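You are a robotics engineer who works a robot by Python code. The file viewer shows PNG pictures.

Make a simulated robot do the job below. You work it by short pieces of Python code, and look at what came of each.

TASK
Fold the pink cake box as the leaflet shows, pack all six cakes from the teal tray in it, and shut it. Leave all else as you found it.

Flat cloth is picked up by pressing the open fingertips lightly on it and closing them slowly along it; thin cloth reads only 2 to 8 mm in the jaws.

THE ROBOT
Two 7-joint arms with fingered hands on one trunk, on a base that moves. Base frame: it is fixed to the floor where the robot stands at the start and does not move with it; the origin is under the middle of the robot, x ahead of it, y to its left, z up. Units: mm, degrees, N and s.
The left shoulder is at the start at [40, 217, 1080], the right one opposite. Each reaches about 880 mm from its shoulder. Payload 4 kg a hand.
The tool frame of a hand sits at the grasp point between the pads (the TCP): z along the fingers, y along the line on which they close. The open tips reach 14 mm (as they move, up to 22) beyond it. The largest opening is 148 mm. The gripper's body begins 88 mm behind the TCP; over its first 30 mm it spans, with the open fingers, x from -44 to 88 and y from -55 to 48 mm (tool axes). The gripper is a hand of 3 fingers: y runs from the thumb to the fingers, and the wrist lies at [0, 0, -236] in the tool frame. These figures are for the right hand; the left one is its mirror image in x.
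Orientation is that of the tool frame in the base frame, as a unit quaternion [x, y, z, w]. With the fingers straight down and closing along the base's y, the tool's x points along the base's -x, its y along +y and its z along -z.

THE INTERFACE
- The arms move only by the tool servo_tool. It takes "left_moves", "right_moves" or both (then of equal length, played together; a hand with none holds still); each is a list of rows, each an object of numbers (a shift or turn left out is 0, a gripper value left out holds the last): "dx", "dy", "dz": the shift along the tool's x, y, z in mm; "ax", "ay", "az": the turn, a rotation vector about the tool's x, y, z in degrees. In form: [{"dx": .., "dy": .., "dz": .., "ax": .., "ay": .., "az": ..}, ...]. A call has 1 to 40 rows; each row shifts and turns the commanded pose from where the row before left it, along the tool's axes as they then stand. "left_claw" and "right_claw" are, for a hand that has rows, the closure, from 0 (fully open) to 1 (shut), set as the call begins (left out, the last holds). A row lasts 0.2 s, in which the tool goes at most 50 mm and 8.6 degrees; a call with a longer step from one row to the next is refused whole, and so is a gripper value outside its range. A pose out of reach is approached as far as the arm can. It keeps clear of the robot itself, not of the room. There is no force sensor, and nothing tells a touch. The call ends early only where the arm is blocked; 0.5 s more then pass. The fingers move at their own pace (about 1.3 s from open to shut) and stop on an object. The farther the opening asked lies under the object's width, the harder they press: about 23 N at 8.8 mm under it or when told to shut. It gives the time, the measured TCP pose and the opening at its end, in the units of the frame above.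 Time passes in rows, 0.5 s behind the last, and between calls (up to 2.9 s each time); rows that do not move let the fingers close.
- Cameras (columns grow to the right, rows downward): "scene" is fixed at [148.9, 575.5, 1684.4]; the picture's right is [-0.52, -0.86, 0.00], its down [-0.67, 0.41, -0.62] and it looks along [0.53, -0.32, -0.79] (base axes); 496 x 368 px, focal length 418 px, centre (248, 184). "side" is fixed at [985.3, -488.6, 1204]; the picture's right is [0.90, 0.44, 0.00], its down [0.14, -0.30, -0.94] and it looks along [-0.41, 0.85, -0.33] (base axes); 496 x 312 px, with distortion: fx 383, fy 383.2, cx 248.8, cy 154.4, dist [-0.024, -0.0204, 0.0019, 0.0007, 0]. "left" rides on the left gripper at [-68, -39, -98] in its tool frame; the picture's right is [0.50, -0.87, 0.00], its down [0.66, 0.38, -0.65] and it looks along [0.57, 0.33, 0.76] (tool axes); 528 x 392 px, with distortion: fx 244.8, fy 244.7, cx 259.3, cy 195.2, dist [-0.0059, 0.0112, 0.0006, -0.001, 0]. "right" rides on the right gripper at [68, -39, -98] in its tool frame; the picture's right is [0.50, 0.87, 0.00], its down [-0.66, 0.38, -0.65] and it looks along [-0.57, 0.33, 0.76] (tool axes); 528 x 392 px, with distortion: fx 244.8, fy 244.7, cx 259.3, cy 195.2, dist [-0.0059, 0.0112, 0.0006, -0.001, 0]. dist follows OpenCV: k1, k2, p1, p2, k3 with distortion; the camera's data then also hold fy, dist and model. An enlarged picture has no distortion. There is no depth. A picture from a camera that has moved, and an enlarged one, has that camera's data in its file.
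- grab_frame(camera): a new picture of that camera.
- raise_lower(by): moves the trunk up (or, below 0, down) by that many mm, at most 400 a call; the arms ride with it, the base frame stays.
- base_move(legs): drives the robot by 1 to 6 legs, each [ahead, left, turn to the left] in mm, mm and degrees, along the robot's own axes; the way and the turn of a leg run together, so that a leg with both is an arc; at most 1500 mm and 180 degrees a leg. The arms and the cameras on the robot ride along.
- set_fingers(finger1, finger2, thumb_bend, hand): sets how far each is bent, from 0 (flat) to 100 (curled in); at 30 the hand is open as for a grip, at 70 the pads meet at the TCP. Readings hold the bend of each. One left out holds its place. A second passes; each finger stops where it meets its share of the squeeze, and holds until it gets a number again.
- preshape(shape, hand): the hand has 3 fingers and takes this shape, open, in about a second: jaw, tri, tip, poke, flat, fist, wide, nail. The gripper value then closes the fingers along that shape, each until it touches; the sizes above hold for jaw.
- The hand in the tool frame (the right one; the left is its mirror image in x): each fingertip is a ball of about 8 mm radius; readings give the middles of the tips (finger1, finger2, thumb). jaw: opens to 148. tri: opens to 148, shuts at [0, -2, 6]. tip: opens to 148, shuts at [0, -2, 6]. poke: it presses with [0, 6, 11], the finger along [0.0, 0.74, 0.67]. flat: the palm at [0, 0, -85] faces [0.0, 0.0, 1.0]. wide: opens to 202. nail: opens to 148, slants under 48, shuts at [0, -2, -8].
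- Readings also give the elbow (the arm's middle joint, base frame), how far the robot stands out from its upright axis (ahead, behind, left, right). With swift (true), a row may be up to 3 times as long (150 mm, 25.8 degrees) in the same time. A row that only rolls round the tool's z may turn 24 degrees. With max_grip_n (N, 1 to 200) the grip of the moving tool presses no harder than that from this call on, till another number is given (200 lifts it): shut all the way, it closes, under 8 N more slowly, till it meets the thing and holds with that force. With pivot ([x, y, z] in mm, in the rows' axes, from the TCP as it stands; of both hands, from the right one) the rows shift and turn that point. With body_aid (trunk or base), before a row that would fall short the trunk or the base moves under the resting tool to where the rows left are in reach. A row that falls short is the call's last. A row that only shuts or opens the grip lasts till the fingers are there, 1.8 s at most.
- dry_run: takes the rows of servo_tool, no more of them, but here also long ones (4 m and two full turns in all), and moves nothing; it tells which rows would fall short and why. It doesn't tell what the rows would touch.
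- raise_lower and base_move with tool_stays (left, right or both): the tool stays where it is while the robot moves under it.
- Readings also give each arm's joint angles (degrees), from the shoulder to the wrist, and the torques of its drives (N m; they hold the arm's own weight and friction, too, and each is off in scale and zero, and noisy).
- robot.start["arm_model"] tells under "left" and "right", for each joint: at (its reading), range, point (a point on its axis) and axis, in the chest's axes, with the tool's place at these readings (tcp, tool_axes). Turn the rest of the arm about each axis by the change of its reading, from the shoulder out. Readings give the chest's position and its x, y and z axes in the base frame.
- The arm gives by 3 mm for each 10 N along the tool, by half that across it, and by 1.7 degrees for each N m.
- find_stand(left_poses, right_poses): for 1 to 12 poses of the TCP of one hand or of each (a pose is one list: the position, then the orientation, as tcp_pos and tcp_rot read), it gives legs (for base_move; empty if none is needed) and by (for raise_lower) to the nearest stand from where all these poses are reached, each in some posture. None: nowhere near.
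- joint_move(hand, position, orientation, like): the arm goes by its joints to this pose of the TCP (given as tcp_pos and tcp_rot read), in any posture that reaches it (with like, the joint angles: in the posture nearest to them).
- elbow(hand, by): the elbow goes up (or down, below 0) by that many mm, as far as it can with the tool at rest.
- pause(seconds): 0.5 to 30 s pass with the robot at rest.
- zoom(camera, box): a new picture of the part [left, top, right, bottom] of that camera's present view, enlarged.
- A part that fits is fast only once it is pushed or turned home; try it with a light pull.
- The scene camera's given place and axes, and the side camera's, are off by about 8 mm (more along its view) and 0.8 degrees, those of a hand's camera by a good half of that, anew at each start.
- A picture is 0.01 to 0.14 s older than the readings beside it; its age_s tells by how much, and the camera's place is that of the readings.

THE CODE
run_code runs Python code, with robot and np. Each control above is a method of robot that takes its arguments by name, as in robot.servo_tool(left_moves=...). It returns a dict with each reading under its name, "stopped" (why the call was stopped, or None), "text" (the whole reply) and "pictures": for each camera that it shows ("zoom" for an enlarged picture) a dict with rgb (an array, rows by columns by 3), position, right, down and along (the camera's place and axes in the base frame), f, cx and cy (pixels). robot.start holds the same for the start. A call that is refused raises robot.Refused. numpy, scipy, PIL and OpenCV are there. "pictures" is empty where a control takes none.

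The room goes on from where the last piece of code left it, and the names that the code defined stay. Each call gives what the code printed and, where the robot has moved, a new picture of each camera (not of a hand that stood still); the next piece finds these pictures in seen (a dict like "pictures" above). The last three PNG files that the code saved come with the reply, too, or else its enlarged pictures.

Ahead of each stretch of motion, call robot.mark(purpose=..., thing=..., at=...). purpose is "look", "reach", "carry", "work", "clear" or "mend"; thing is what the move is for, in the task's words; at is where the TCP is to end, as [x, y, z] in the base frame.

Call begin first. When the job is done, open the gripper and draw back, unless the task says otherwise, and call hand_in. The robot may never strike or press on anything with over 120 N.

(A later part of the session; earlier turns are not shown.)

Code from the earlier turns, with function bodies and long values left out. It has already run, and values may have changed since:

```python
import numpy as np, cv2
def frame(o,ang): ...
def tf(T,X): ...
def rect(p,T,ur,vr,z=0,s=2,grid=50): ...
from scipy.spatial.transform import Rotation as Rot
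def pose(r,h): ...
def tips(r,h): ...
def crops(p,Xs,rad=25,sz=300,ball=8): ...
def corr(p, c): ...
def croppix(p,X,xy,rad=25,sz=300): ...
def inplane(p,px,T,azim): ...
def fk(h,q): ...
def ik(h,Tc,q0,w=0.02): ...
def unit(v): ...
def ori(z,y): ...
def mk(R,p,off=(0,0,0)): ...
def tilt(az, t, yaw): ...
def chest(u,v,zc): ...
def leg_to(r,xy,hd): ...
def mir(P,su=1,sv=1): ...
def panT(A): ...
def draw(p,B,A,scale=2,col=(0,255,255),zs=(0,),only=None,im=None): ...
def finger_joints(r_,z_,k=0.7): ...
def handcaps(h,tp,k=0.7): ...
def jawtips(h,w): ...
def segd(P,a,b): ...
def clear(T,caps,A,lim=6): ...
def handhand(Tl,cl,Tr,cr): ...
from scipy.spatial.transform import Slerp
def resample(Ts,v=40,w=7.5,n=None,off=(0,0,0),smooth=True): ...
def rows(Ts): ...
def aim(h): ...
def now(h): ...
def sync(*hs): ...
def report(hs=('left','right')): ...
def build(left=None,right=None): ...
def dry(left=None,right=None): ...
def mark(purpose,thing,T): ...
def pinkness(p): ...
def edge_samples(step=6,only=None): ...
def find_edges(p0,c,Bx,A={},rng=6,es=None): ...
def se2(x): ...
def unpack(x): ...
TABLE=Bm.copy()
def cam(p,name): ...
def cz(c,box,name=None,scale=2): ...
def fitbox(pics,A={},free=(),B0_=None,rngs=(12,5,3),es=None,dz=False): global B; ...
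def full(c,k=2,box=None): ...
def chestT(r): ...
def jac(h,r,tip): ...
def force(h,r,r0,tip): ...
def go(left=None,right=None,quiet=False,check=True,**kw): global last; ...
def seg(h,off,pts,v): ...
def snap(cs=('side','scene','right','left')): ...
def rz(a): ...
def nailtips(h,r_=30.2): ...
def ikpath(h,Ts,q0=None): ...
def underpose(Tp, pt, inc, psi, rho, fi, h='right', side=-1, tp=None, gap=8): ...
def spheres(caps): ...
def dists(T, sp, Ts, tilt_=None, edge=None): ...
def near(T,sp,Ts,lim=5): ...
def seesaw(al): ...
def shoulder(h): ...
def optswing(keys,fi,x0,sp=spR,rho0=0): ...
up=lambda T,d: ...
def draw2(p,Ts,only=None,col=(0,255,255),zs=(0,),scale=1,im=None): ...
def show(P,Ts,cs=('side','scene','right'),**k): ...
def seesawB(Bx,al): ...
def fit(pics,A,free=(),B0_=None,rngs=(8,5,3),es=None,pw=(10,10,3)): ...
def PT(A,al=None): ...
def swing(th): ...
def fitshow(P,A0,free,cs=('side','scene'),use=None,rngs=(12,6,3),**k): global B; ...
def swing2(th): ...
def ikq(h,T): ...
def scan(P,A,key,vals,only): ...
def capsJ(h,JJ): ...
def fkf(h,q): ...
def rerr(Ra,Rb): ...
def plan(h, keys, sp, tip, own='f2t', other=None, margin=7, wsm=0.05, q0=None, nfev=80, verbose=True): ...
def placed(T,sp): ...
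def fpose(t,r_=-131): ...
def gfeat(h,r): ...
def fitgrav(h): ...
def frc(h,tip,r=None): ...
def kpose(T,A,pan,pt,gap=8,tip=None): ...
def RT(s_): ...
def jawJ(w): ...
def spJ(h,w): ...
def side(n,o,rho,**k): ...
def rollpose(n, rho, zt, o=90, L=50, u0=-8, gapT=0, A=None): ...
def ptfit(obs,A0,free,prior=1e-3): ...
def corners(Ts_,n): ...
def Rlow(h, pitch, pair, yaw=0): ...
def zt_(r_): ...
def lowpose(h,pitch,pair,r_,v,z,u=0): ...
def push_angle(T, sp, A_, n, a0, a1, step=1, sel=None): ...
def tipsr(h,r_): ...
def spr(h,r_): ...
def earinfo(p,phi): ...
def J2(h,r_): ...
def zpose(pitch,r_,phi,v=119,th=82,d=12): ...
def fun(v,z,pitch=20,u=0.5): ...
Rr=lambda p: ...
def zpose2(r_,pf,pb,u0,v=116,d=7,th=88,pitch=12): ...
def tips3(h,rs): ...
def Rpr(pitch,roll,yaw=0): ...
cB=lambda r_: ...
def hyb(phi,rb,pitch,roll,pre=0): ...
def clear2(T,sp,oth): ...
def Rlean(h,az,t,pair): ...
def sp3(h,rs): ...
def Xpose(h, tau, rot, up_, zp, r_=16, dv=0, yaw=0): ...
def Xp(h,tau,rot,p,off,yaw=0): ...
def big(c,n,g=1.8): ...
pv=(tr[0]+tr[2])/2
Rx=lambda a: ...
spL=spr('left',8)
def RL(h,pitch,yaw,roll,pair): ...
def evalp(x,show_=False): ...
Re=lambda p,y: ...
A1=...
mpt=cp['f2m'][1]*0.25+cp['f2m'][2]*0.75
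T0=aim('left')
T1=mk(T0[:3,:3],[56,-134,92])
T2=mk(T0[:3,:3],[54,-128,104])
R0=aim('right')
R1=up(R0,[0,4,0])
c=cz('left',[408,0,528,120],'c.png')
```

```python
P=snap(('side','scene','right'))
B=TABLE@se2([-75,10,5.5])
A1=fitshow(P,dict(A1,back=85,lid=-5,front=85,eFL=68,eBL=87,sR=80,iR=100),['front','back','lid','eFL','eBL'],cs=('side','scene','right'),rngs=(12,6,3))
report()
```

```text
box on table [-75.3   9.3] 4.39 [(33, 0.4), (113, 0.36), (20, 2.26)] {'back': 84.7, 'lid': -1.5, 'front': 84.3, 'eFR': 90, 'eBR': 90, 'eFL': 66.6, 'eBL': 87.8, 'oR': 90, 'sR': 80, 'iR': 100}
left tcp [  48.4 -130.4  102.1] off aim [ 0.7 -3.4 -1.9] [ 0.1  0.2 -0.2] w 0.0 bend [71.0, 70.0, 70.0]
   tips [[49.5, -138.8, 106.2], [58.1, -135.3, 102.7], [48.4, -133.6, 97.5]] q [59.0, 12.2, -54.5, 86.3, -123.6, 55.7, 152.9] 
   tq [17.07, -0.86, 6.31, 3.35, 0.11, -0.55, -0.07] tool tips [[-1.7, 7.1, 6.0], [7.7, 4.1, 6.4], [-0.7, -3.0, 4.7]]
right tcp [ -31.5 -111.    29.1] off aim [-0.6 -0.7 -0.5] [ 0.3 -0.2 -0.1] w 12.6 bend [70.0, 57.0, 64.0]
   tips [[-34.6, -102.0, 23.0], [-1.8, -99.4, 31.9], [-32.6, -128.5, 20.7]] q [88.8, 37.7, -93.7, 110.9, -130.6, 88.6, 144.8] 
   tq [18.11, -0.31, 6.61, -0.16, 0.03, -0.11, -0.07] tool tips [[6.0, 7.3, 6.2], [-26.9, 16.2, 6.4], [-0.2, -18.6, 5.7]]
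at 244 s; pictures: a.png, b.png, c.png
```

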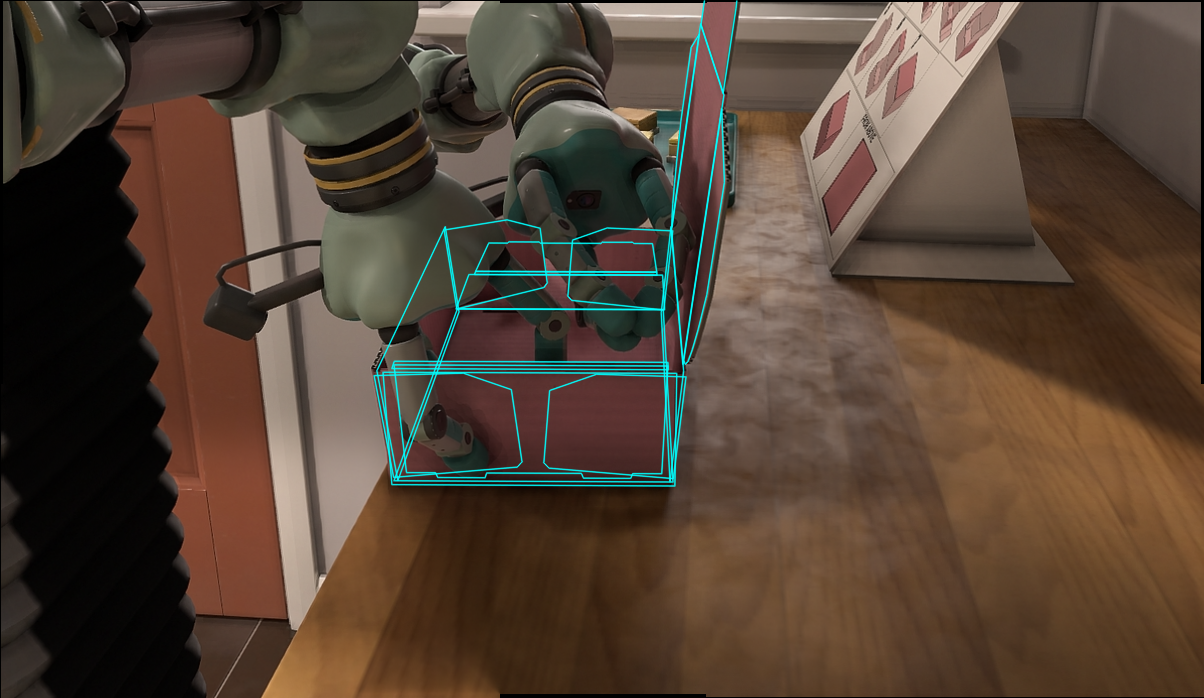

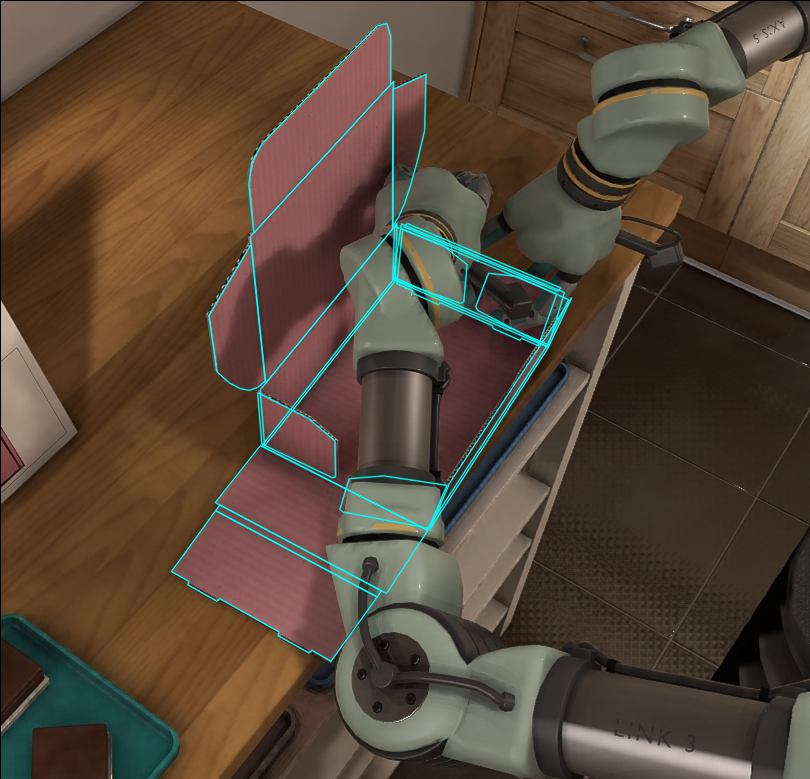

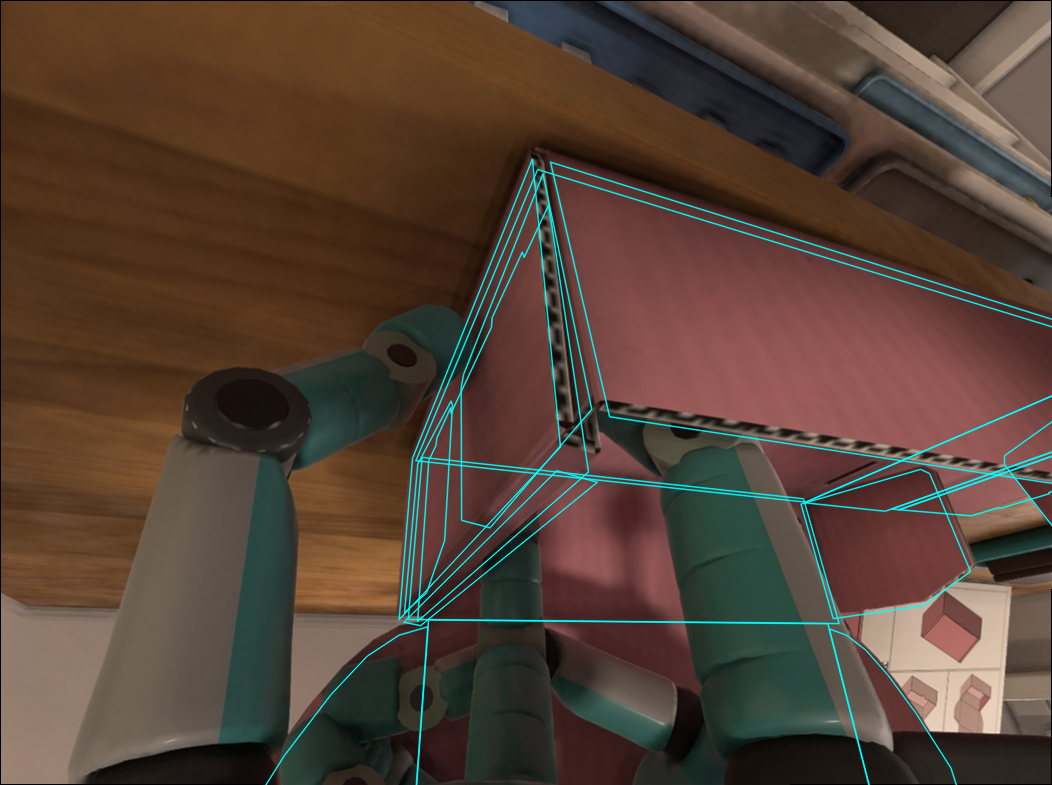

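```python
TsA=PT(A1)
sp45=spr('left',45); c45={c[0]:c for c in handcaps('left',tipsr('left',45),0.55)}
print([(k,c45[k][1].round(0),c45[k][2].round(0)) for k in ('f2p','f2m','f2t')])
Re=RL('left',2,0,0,(1,2)); 
for s in (4,-4):
    R=RL('left',2,0,s,(1,2)); print(s,(R@tipsr('left',45).T).T.round(0).tolist())
sgn=1 if (RL('left',2,0,4,(1,2))@tipsr('left',45)[1])[2]<(RL('left',2,0,-4,(1,2))@tipsr('left',45)[1])[2] else -1
Re=RL('left',2,0,4*sgn,(1,2))
Te=mk(Re,[-2,100,96])
Aup=dict(A1,front=90,back=90)
for dz in (6,3,0,-3): print(dz,near(up(Te,[0,0,dz]),sp45,PT(Aup),6),near(up(Te,[0,0,dz]),sp45,TsA,6))
L0=aim('left'); La=up(L0,[-10,25,4]); Lb=mk(Slerp([0,1],Rot.from_matrix([L0[:3,:3],Re]))(0.45).as_matrix(),[10,-20,116]); Lc=up(Te,[0,-6,20])
pl=resample([L0,La,Lb,Lc,up(Te,[0,0,12])],v=[20,35,35,10])
R0=aim('right'); Ra=up(R0,[0,2,3]); Rb=up(R0,[-2,2,66])
spR=spr('right',8); cR={c[0]:c for c in handcaps('right',tipsr('right',8),0.55)}; mR=cR['f2m'][1]*0.35+cR['f2m'][2]*0.65
Rp=mk(RL('right',24,-12,0,(2,)),[-5,-111,78],mR)
Rc=up(Rp,[0,-4,26])
prr=resample([R0,R0,R0,Ra,Rb],v=[1,1,4,22]); pr2=resample([Rb,Rc,up(Rp,[0,0,12])],v=[30,10])
for T in pl: print(T[:3,3].round(0),near(T,sp45 if T[1,3]>-60 else spL,TsA,4))
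for T in prr: print('R',T[:3,3].round(0),near(T,spr('right',28),TsA,2))
for T in pr2: print('R2',T[:3,3].round(0),near(T,spr('right',28),TsA,4),near(T,spR,TsA,4),clear2(T,spR,placed(Te,sp45)))
print(ikpath('right',pr2[::3]+[Rp])); print(ikpath('left',pl[::3]+[Te]))
```

```text
[('f2p', array([ -0., -38., -86.]), array([ -0., -62., -44.])), ('f2m', array([ -0., -62., -44.]), array([ -0., -56., -11.])), ('f2t', array([ -0., -56., -11.]), array([ -0., -45.,   6.]))]
4 [[-3.0, -8.0, 45.0], [40.0, -5.0, -20.0], [-37.0, -5.0, -25.0]]
-4 [[3.0, -8.0, 45.0], [37.0, -5.0, -25.0], [-40.0, -5.0, -20.0]]
6 {('f2m', 'eFL'): 4.0, ('f1m', 'eBL'): -1.8, ('f1t', 'eBL'): 0.8} {('f2m', 'eFL'): 1.8, ('f1m', 'eBL'): -4.5, ('f1t', 'eBL'): -1.7}
3 {('f2m', 'eFL'): 1.0, ('f1m', 'eBL'): -4.7, ('f1t', 'eBL'): -2.0} {('f2m', 'eFL'): -1.1, ('f1m', 'eBL'): -7.2, ('f1t', 'eBL'): -4.2}
0 {('f2m', 'eFL'): -2.0, ('f2t', 'eFL'): 5.5, ('f1m', 'eBL'): -7.4, ('f1t', 'eBL'): -4.5} {('f2m', 'eFL'): -4.0, ('f1m', 'eBL'): -9.2, ('f1t', 'eBL'): -5.9}
-3 {('f2m', 'eFL'): -5.0, ('f2t', 'eFL'): 3.9, ('f1m', 'eBL'): -9.1, ('f1t', 'eBL'): -6.2} {('f2m', 'eFL'): -6.7, ('f2t', 'eFL'): 5.4, ('f1m', 'eBL'): -9.4, ('f1t', 'eBL'): -6.0}
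[  48. -127.  104.] {}
[  41. -110.  107.] {}
[ 33. -90. 110.] {}
[ 25. -70. 112.] {}
[ 17. -48. 115.] {}
[ 11. -26. 116.] {}
[  7.  -1. 116.] {}
[  4.  28. 116.] {}
[  1.  56. 116.] {}
[ -1.  80. 116.] {}
[ -2.  94. 116.] {}
[ -2. 100. 108.] {('f1m', 'eBL'): 1.3, ('f1t', 'eBL'): 3.9}
R [ -31. -110.   30.] {('f0p', 'front'): -11.8, ('f0m', 'front'): -10.8, ('f1m', 'sR'): 1.2, ('f1m', 'iR'): 1.0, ('f1t', 'iR'): 0.3}
R [ -31. -108.   33.] {('f0p', 'front'): -11.5, ('f0m', 'front'): -10.5}
R [ -31. -108.   44.] {('f0p', 'front'): -1.3, ('f0m', 'front'): -4.9}
R [ -32. -108.   65.] {}
R [ -33. -108.   96.] {}
R2 [ -33. -108.   96.] {} {} (173.0, 'f0p')
R2 [ -26. -106.  104.] {} {} (173.3, 'f0m')
R2 [ -20. -103.  110.] {} {} (172.0, 'f0m')
R2 [ -14. -101.  115.] {} {} (169.2, 'f0m')
R2 [ -9. -98. 118.] {} {} (167.0, 'f0m')
R2 [ -5. -96. 120.] {} {} (165.3, 'f0m')
R2 [ -2. -93. 121.] {} {} (162.7, 'f0t')
R2 [ -0. -91. 122.] {} {} (159.9, 'f0t')
R2 [  1. -88. 122.] {} {} (157.3, 'f0t')
R2 [  1. -86. 119.] {} {} (155.2, 'f0t')
R2 [  1. -83. 108.] {('f2m', 'oR'): -3.5, ('f2t', 'oR'): 1.8, ('f2m', 'sR'): -5.1, ('f2t', 'sR'): -3.1, ('f2m', 'iR'): -5.1, ('f2t', 'iR'): -3.1} {} (154.4, 'f0t')
[[  96.   37.  -91.  110. -125.   94.  141.    0.]
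 [  86.   44.  -79.  104. -110.   81.  133.    0.]
 [  73.   47.  -67.   97.  -93.   70.  120.    0.]
 [  61.   45.  -56.   92.  -78.   66.  107.    0.]
 [  59.   45.  -57.   91.  -78.   65.  105.    0.]]
[[  59.   13.  -54.   86. -123.   55.  152.    0.]
 [  55.   20.  -49.   93. -114.   59.  153.    0.]
 [  47.   26.  -39.   93.  -97.   66.  153.    0.]
 [  40.   32.  -29.   89.  -82.   75.  152.    0.]
 [  37.   32.  -28.   84.  -78.   79.  150.    0.]]
at 244 s; pictures: none, as the robot has not moved
```

```python
R0=aim('right'); Ra=up(R0,[2,2,2]); Rb=up(R0,[2,1,66])
prr=[R0,R0]+resample([R0,Ra,Rb],v=[4,22])
Rc=up(Rp,[0,-6,28]); pr2=resample([Rb,Rc,up(Rp,[0,0,14])],v=[30,10])
k=len(prr)-1; print(k,len(pl),len(pr2))
mark('reach','left ears and right wall top of the cake box',Te)
go(left=pl[:k+1],right=prr,quiet=True)
pl2=resample(pl[k:]+[up(Te,[0,0,4]),up(Te,[0,0,-2])],v=[30]*(len(pl)-k-2)+[10,5,3])
go(left=pl2,right=pr2,left_claw=0.5,right_claw=1.0)
print(frc('left',[20,-15,-15]))
P=snap(('side','scene','right','left'))
A1=fitshow(P,dict(A1,back=89,front=89),['front','back','lid','eFL','eBL'],cs=('side','scene'),use=('side','scene'),rngs=(12,6,3))
c=cz('right',[100,60,430,300],'c.png')
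```

```text
6 12 11
t 248.9
left tcp [ -1.4  96.9 100.7] off aim [ 0.6 -3.1  6.7] [ 0.2 -1.3 -0.1] w 72.2 bend [50.0, 51.0, 50.0]
   tips [[0.9, 88.7, 144.9], [34.4, 91.7, 78.5], [-40.8, 91.3, 80.2]] q [38.4, 33.5, -30.5, 85.8, -75.9, 75.6, 149.7] 
   tq [7.4, 7.66, 1.19, -0.95, -2.13, -0.39, 0.56] tool tips [[-38.4, 22.5, 6.6], [36.0, 21.7, 6.1], [0.0, -44.3, 6.4]]
right tcp [  0.2 -83.4 110.1] off aim [-0.7 -0.1  0.3] [ 0.   0.  -0.1] w 0.0 bend [71.0, 70.0, 70.0]
   tips [[-1.0, -76.1, 112.0], [8.7, -78.4, 110.3], [1.3, -79.1, 103.6]] q [62.2, 46.5, -60.3, 92.2, -74.6, 62.4, 106.1] 
   tq [16.92, 3.47, 7.13, 0.86, 0.86, -0.13, -0.13] tool tips [[2.7, 4.5, 5.5], [-7.3, 2.9, 6.0], [-0.2, -4.2, 6.7]]
[-0.9 -2.4 14.5]
box on table [-75.8  11.8] 4.05 [(40, 0.5), (114, 0.42)] {'back': 85.6, 'lid': -0.8, 'front': 85.5, 'eFR': 90, 'eBR': 90, 'eFL': 73.9, 'eBL': 90.9, 'oR': 90, 'sR': 80, 'iR': 100}
at 249 s; pictures: scene, right, left, side, a.png, b.png, c.png
```

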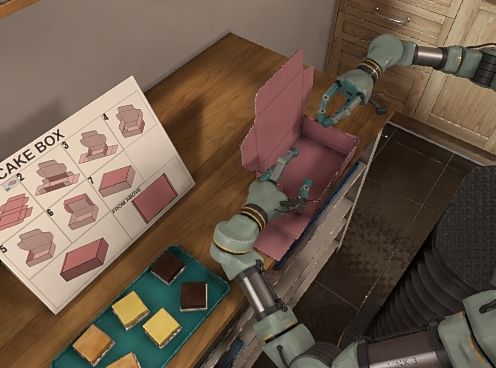

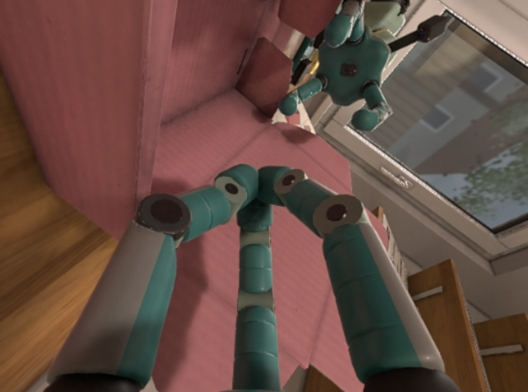

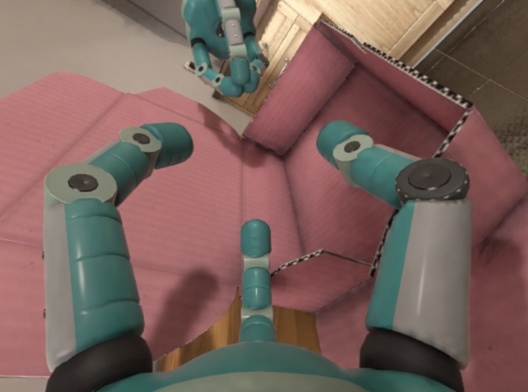

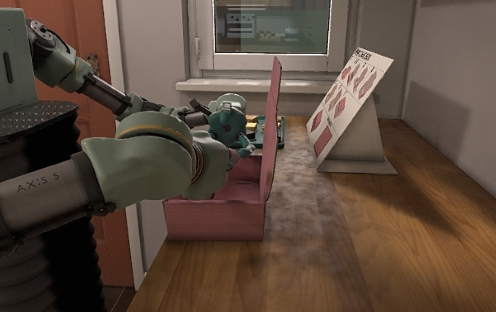

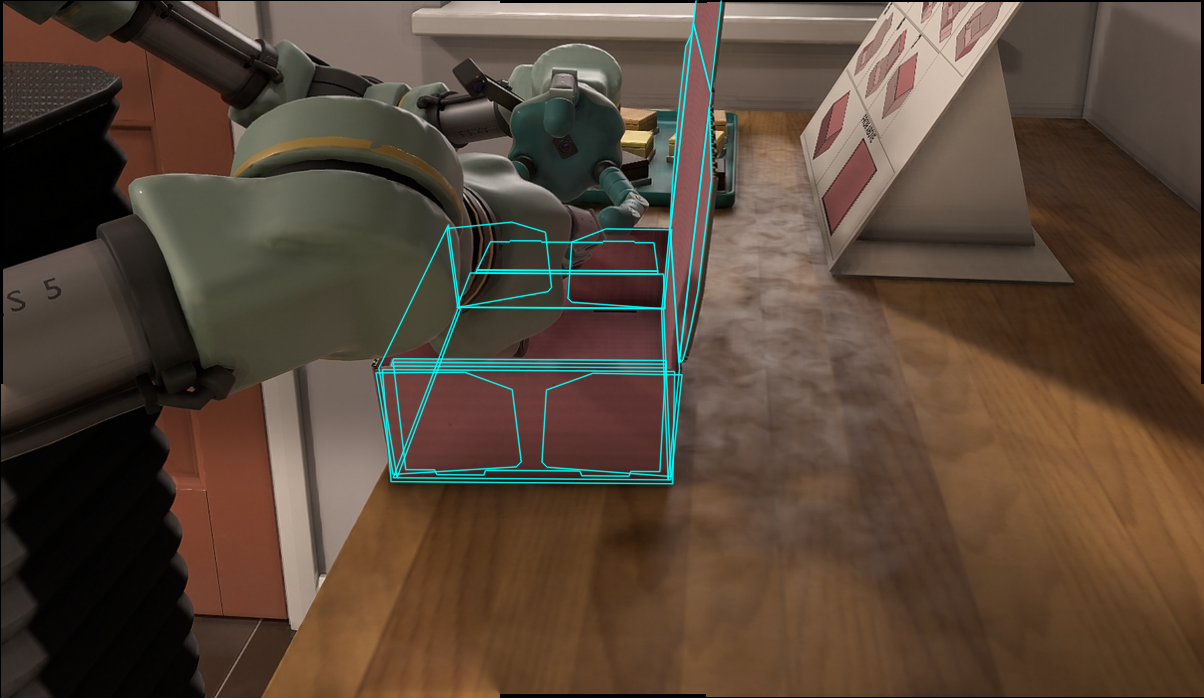

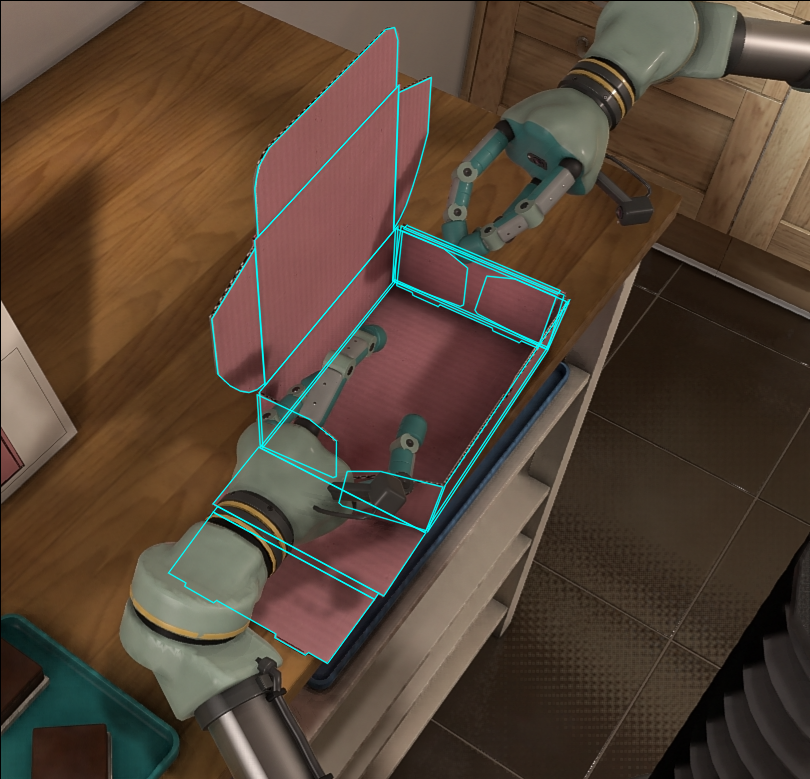

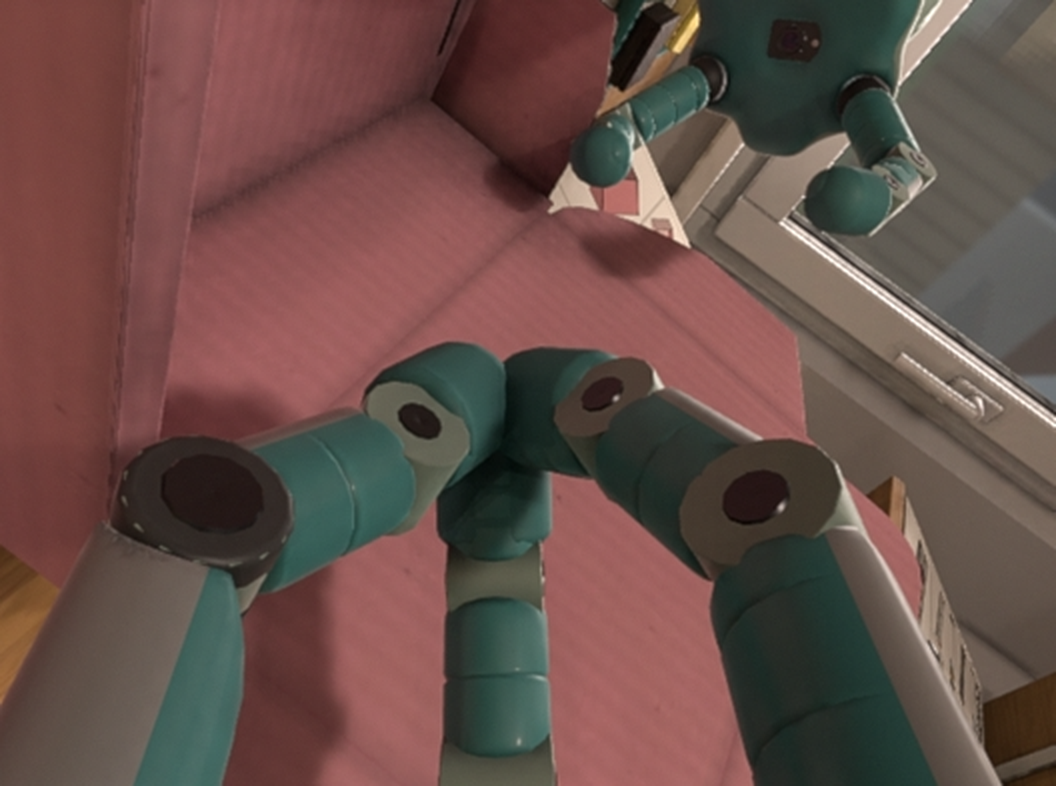

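```python
L0=aim('left'); L1=up(L0,[0,0,-3]); R0=aim('right')
Rp=mk(RL('right',24,-12,0,(2,)),[-5,-111,78],mR)
mark('work','right wall top of the cake box',up(Rp,[0,0,3]))
go(left=resample([L0,L1],n=3),right=resample([R0,up(Rp,[0,0,3])],n=4),left_claw=0.62)
print(frc('left',[20,-15,-15]),frc('right',mR))
P=snap(('side','scene'))
A1=fitshow(P,dict(A1,back=89,front=89),['front','back','lid','eFL','eBL'],cs=('side',),use=('side','scene'),rngs=(12,6,3))
c=cz('scene',[306,112,370,160],'b.png'); c=cz('left',[230,0,440,160],'c.png')
```

```text
t 250.3
left tcp [-0.9 95.4 94.1] off aim [ 1.3 -2.   3.1] [ 0.1  0.  -0. ] w 48.7 bend [59.0, 61.0, 56.0]
   tips [[0.9, 89.7, 124.7], [20.7, 91.4, 81.0], [-28.0, 91.1, 80.4]] q [37.9, 33.4, -30.7, 85.2, -75.7, 75.9, 149.7] 
   tq [12.29, 5.82, 4.09, 2.21, -0.3, 0.0, 0.05] tool tips [[-26.9, 15.1, 4.6], [21.1, 13.7, 4.6], [0.3, -30.3, 4.7]]
right tcp [  1.2 -82.7  99.7] off aim [0.3 0.6 0.9] [ 0.1  0.1 -0.3] w 0.0 bend [71.0, 70.0, 70.0]
   tips [[0.0, -75.5, 101.6], [9.8, -77.8, 99.9], [2.3, -78.5, 93.2]] q [60.9, 46.4, -60.4, 92.7, -74.9, 60.7, 106.5] 
   tq [16.62, 4.12, 6.67, 1.28, 0.85, -0.02, -0.08] tool tips [[2.7, 4.5, 5.5], [-7.3, 2.9, 6.0], [-0.2, -4.2, 6.7]]
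[-0.7 -0.1  4.1] [0.3 0.6 0.1]
box on table [-75.9  11.6] 4.05 [(39, 0.5), (98, 0.38)] {'back': 88.4, 'lid': -1.1, 'front': 86.2, 'eFR': 90, 'eBR': 90, 'eFL': 74.4, 'eBL': 87.3, 'oR': 90, 'sR': 80, 'iR': 100}
at 251 s; pictures: scene, right, left, side, a.png, b.png, c.png
```

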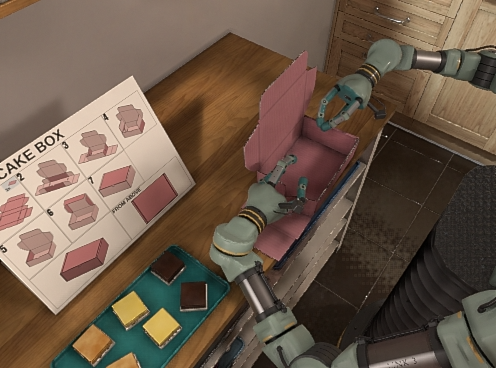

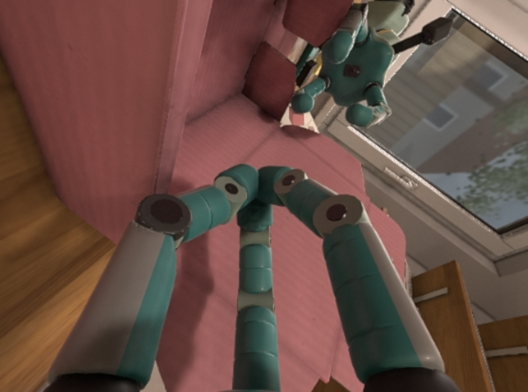

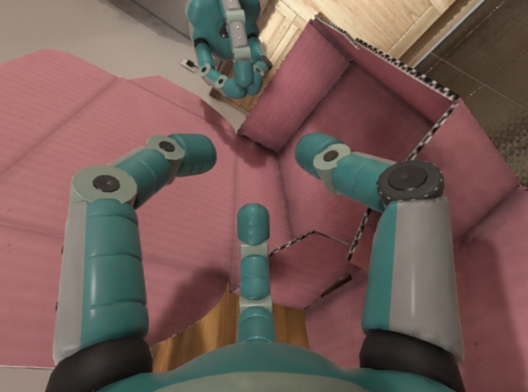

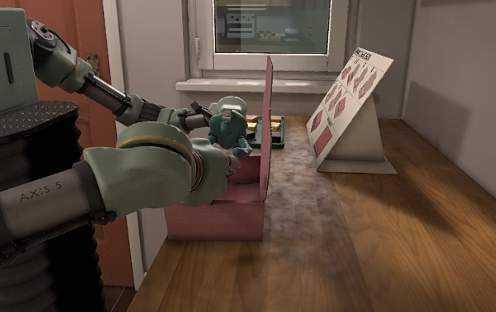

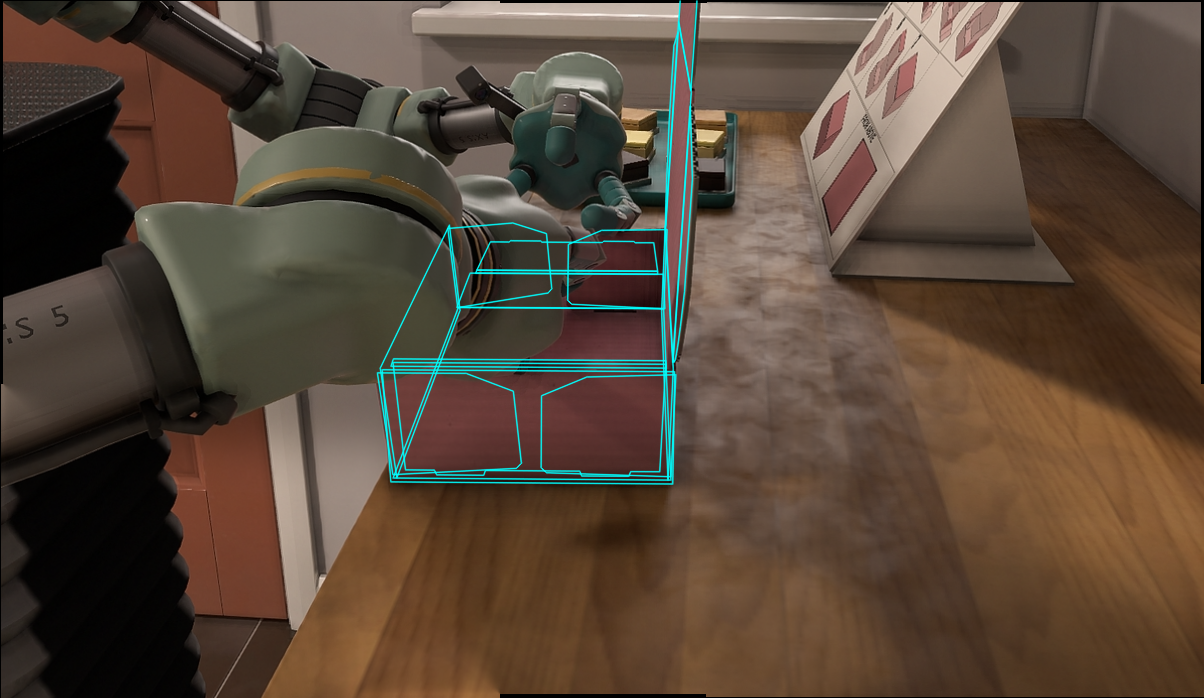

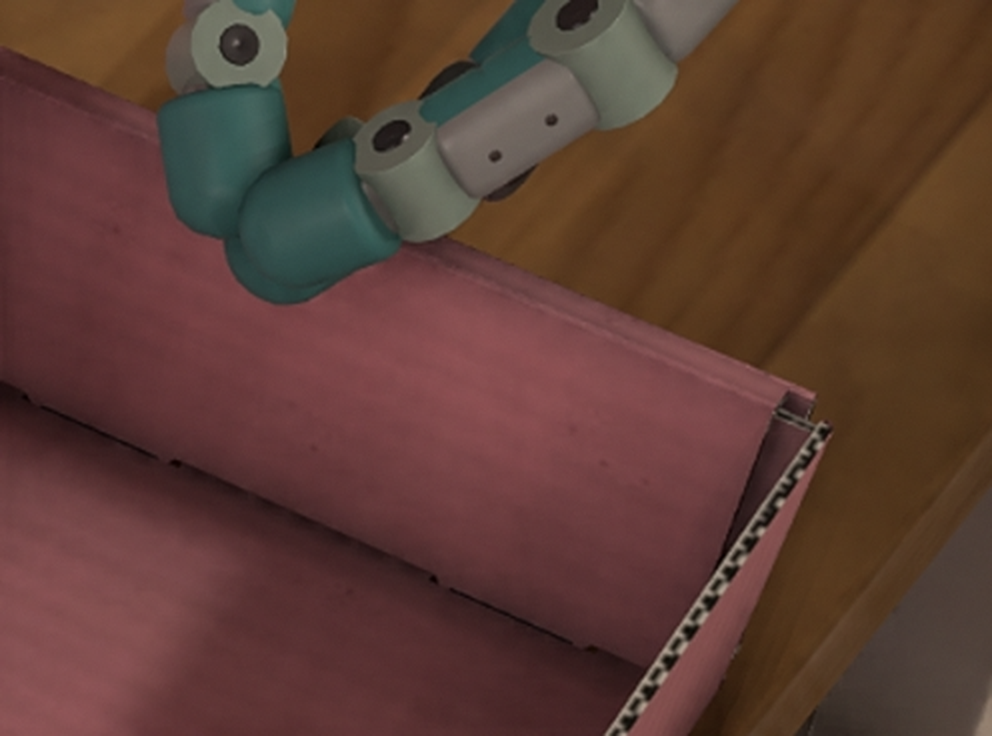

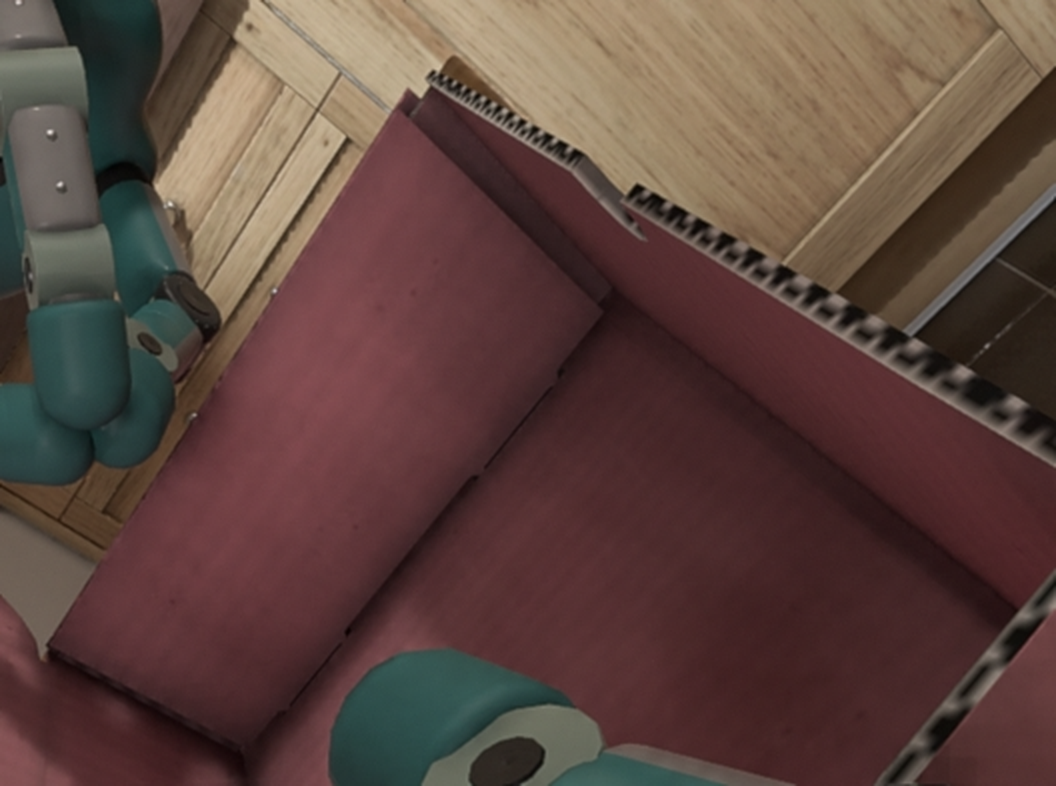

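```python
L0=aim('left'); L1=up(L0,[2.5,0,-5]); R0=aim('right'); R1=up(Rp,[0,0,-22])
mark('work','right wall top of the cake box',R1)
go(left=resample([L0,L1],n=2),right=[R0]+resample([R0,R1],v=6))
print(frc('left',[20,-15,-15]),frc('right',mR))
P=snap(('side','scene'))
A1=fitshow(P,dict(A1,back=89,front=88),['front','back','lid','eFL','eBL'],cs=('side',),use=('side','scene'),rngs=(6,3))
c=cz('scene',[306,112,370,160],'b.png'); c=cz('left',[230,0,440,160],'c.png')
```

```text
t 252.4
left tcp [-0.3 95.7 93.6] off aim [-0.6 -1.9  7.6] [ 0.3 -0.  -0.2] w 51.5 bend [56.0, 59.0, 56.0]
   tips [[1.4, 89.3, 127.6], [25.3, 91.3, 80.4], [-30.2, 90.9, 79.2]] q [38.5, 33.0, -31.2, 83.7, -75.7, 76.6, 148.8] 
   tq [8.44, 5.67, 1.43, 0.79, -2.01, -0.15, -0.1] tool tips [[-30.0, 16.5, 5.0], [22.9, 17.2, 5.0], [-0.4, -33.2, 5.3]]
right tcp [  1.5 -83.6  88.8] off aim [ 0.6 -0.3 15. ] [-0.9 -0.3 -0.3] w 0.0 bend [70.0, 70.0, 70.0]
   tips [[1.0, -75.0, 92.9], [10.1, -78.1, 91.6], [2.2, -80.4, 86.2]] q [60.3, 45.9, -61.0, 91.4, -75.3, 60.6, 105.0] 
   tq [5.27, 4.97, -3.2, -2.0, -2.36, 0.53, -0.16] tool tips [[2.3, 7.2, 5.8], [-7.2, 5.5, 5.4], [0.1, -1.0, 4.1]]
[-0.8  1.5 12.5] [-2.3 -0.4 24.1]
box on table [-75.6  11.7] 4.1 [(41, 0.39), (110, 0.5)] {'back': 88.4, 'lid': -1.0, 'front': 86.6, 'eFR': 90, 'eBR': 90, 'eFL': 74.2, 'eBL': 79.4, 'oR': 90, 'sR': 80, 'iR': 100}
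at 258 s; pictures: scene, right, side, a.png, b.png, c.png
```

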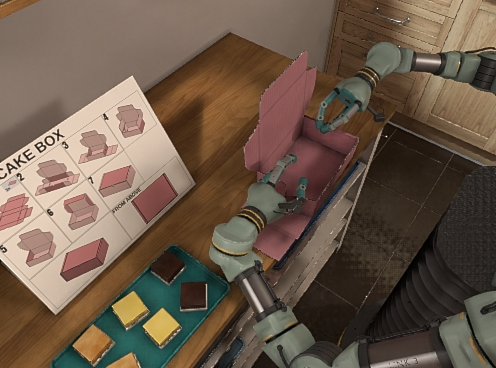

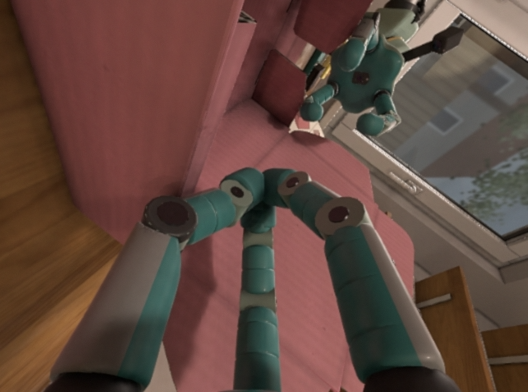

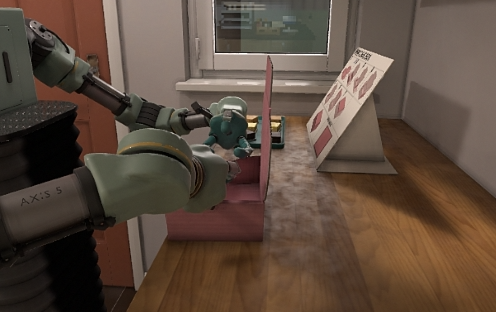

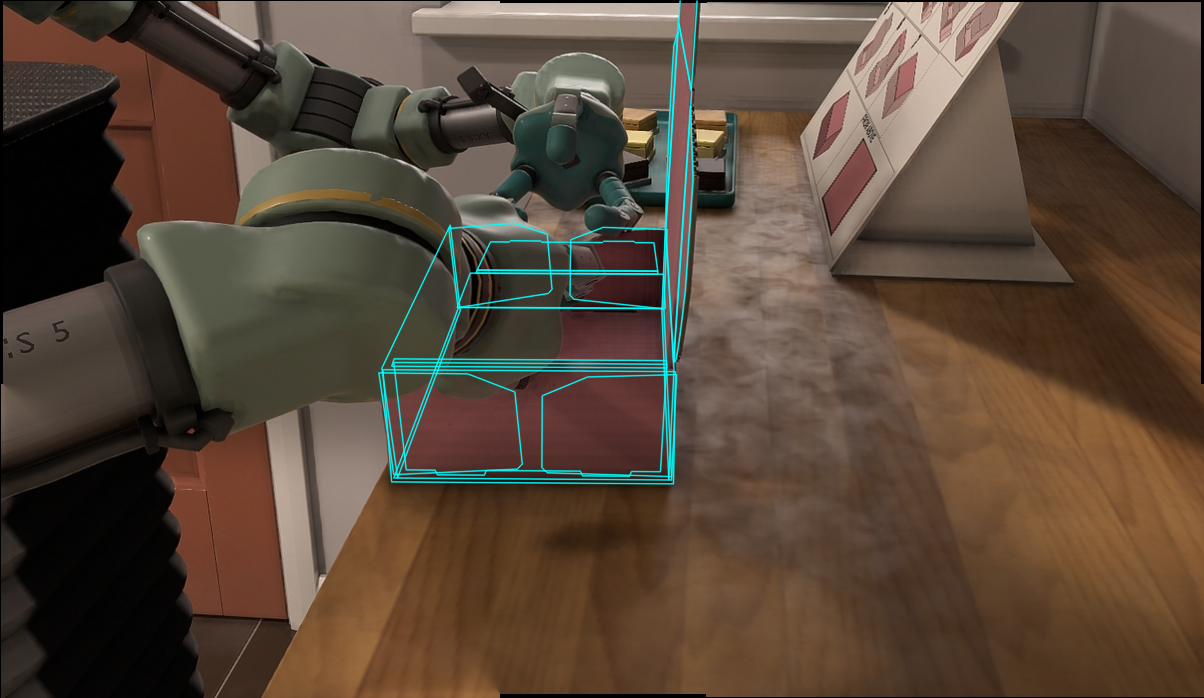

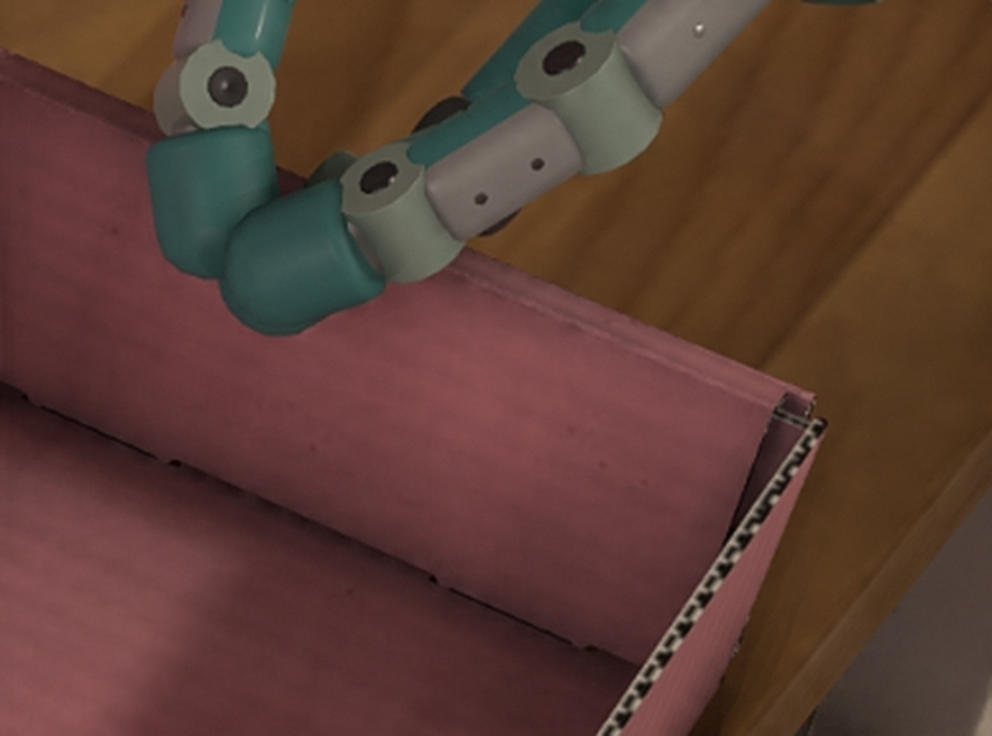

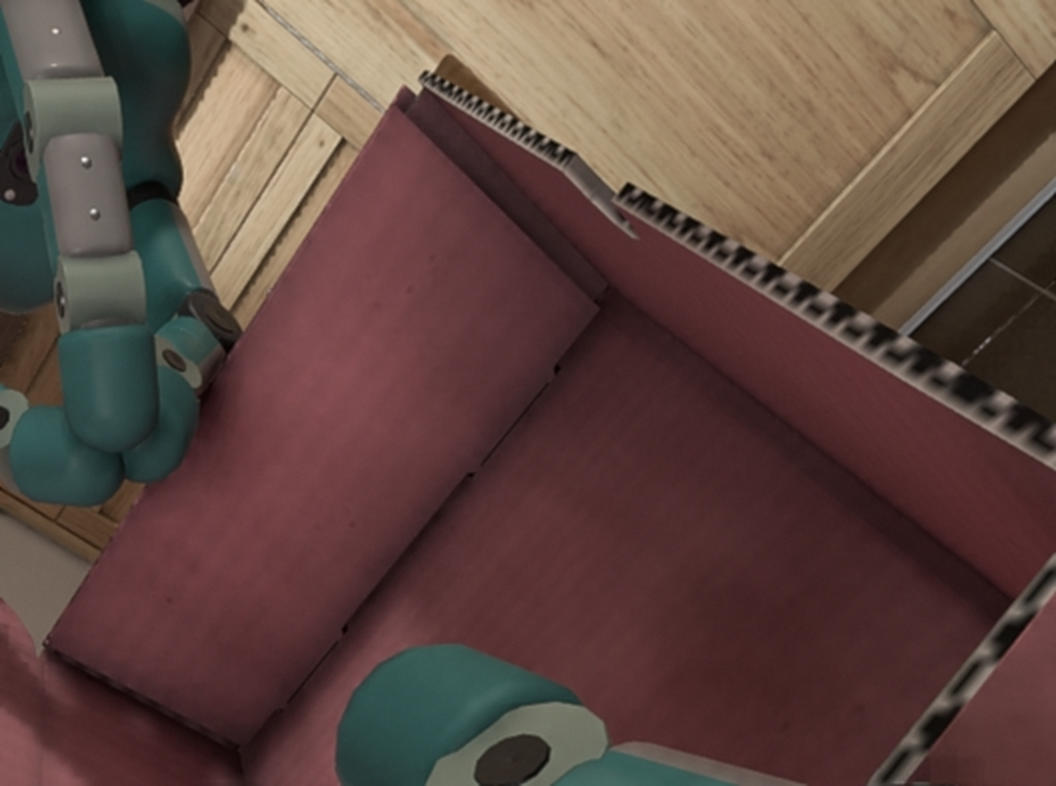

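```python
R0=aim('right'); mP=np.array([0,-38,-56.])
Rq=mk(RL('right',22,-12,0,(2,)),[-5,-108,80],mP)
print(Rq[:3,3], near(Rq,spR,PT(A1),4), clear2(Rq,spR,placed(now('left'),spr('left',33))))
R1=mk(R0[:3,:3],[1,-83,97]); 
path=resample([R0,R1,up(Rq,[0,-14,12]),up(Rq,[0,0,5]),up(Rq,[0,0,-20])],v=[14,16,12,6])
for T in path: print(T[:3,3].round(0),near(T,spR,PT(A1),1))
mark('work','right wall top of the cake box',path[-1])
go(right=path)
print(frc('left',[20,-15,-15]),frc('right',mP))
c=cz('scene',[306,112,370,160],'b.png'); c=cz('left',[230,0,440,160],'c.png'); c=cz('side',[150,180,280,250],'a.png')
```

```text
[  8.75 -43.29  94.26] {('f2p', 'oR'): 3.2, ('f2p', 'sR'): -0.2, ('f2p', 'iR'): -0.2} (111.0, 'f0t')
[  1. -83.  74.] {('f2m', 'eFR'): -7.6, ('f2m', 'oR'): -11.0, ('f2m', 'sR'): -0.6, ('f2m', 'iR'): -11.1}
[  1. -83.  90.] {('f2m', 'oR'): -6.4, ('f2m', 'sR'): -7.0, ('f2m', 'iR'): -7.0}
[  2. -81.  99.] {}
[  7. -65. 105.] {}
[  9. -50. 104.] {}
[  9. -43.  98.] {}
[  9. -43.  92.] {('f2p', 'sR'): -2.0, ('f2p', 'iR'): -2.0}
[  9. -43.  87.] {('f2p', 'oR'): -4.1, ('f2p', 'sR'): -7.6, ('f2p', 'iR'): -7.6}
[  9. -43.  81.] {('f2p', 'oR'): -9.0, ('f2p', 'sR'): -11.2, ('f2p', 'iR'): -10.5}
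[  9. -43.  74.] {('f2p', 'eFR'): -3.1, ('f2p', 'oR'): -10.1, ('cam', 'oR'): -0.4, ('f2p', 'sR'): -9.2, ('cam', 'sR'): 0.7, ('f2p', 'iR'): -10.5}
t 260.6
right tcp [  8.8 -42.8  86.3] off aim [ 0.1  0.4 12.1] [-1.9 -0.1 -0.1] w 0.0 bend [71.0, 70.0, 70.0]
   tips [[7.3, -34.7, 89.6], [18.1, -37.2, 88.3], [9.5, -38.4, 80.7]] q [61.1, 41.3, -62.6, 91.1, -77.5, 56.8, 109.2] 
   tq [7.36, 6.94, -1.23, -3.08, -1.8, 0.06, -0.2] tool tips [[3.2, 6.1, 5.7], [-7.9, 4.8, 6.0], [0.3, -3.3, 6.4]]
[ 0.   1.2 12.1] [-3.7  4.4 21.5]
at 261 s; pictures: scene, right, side, b.png, c.png, a.png
```

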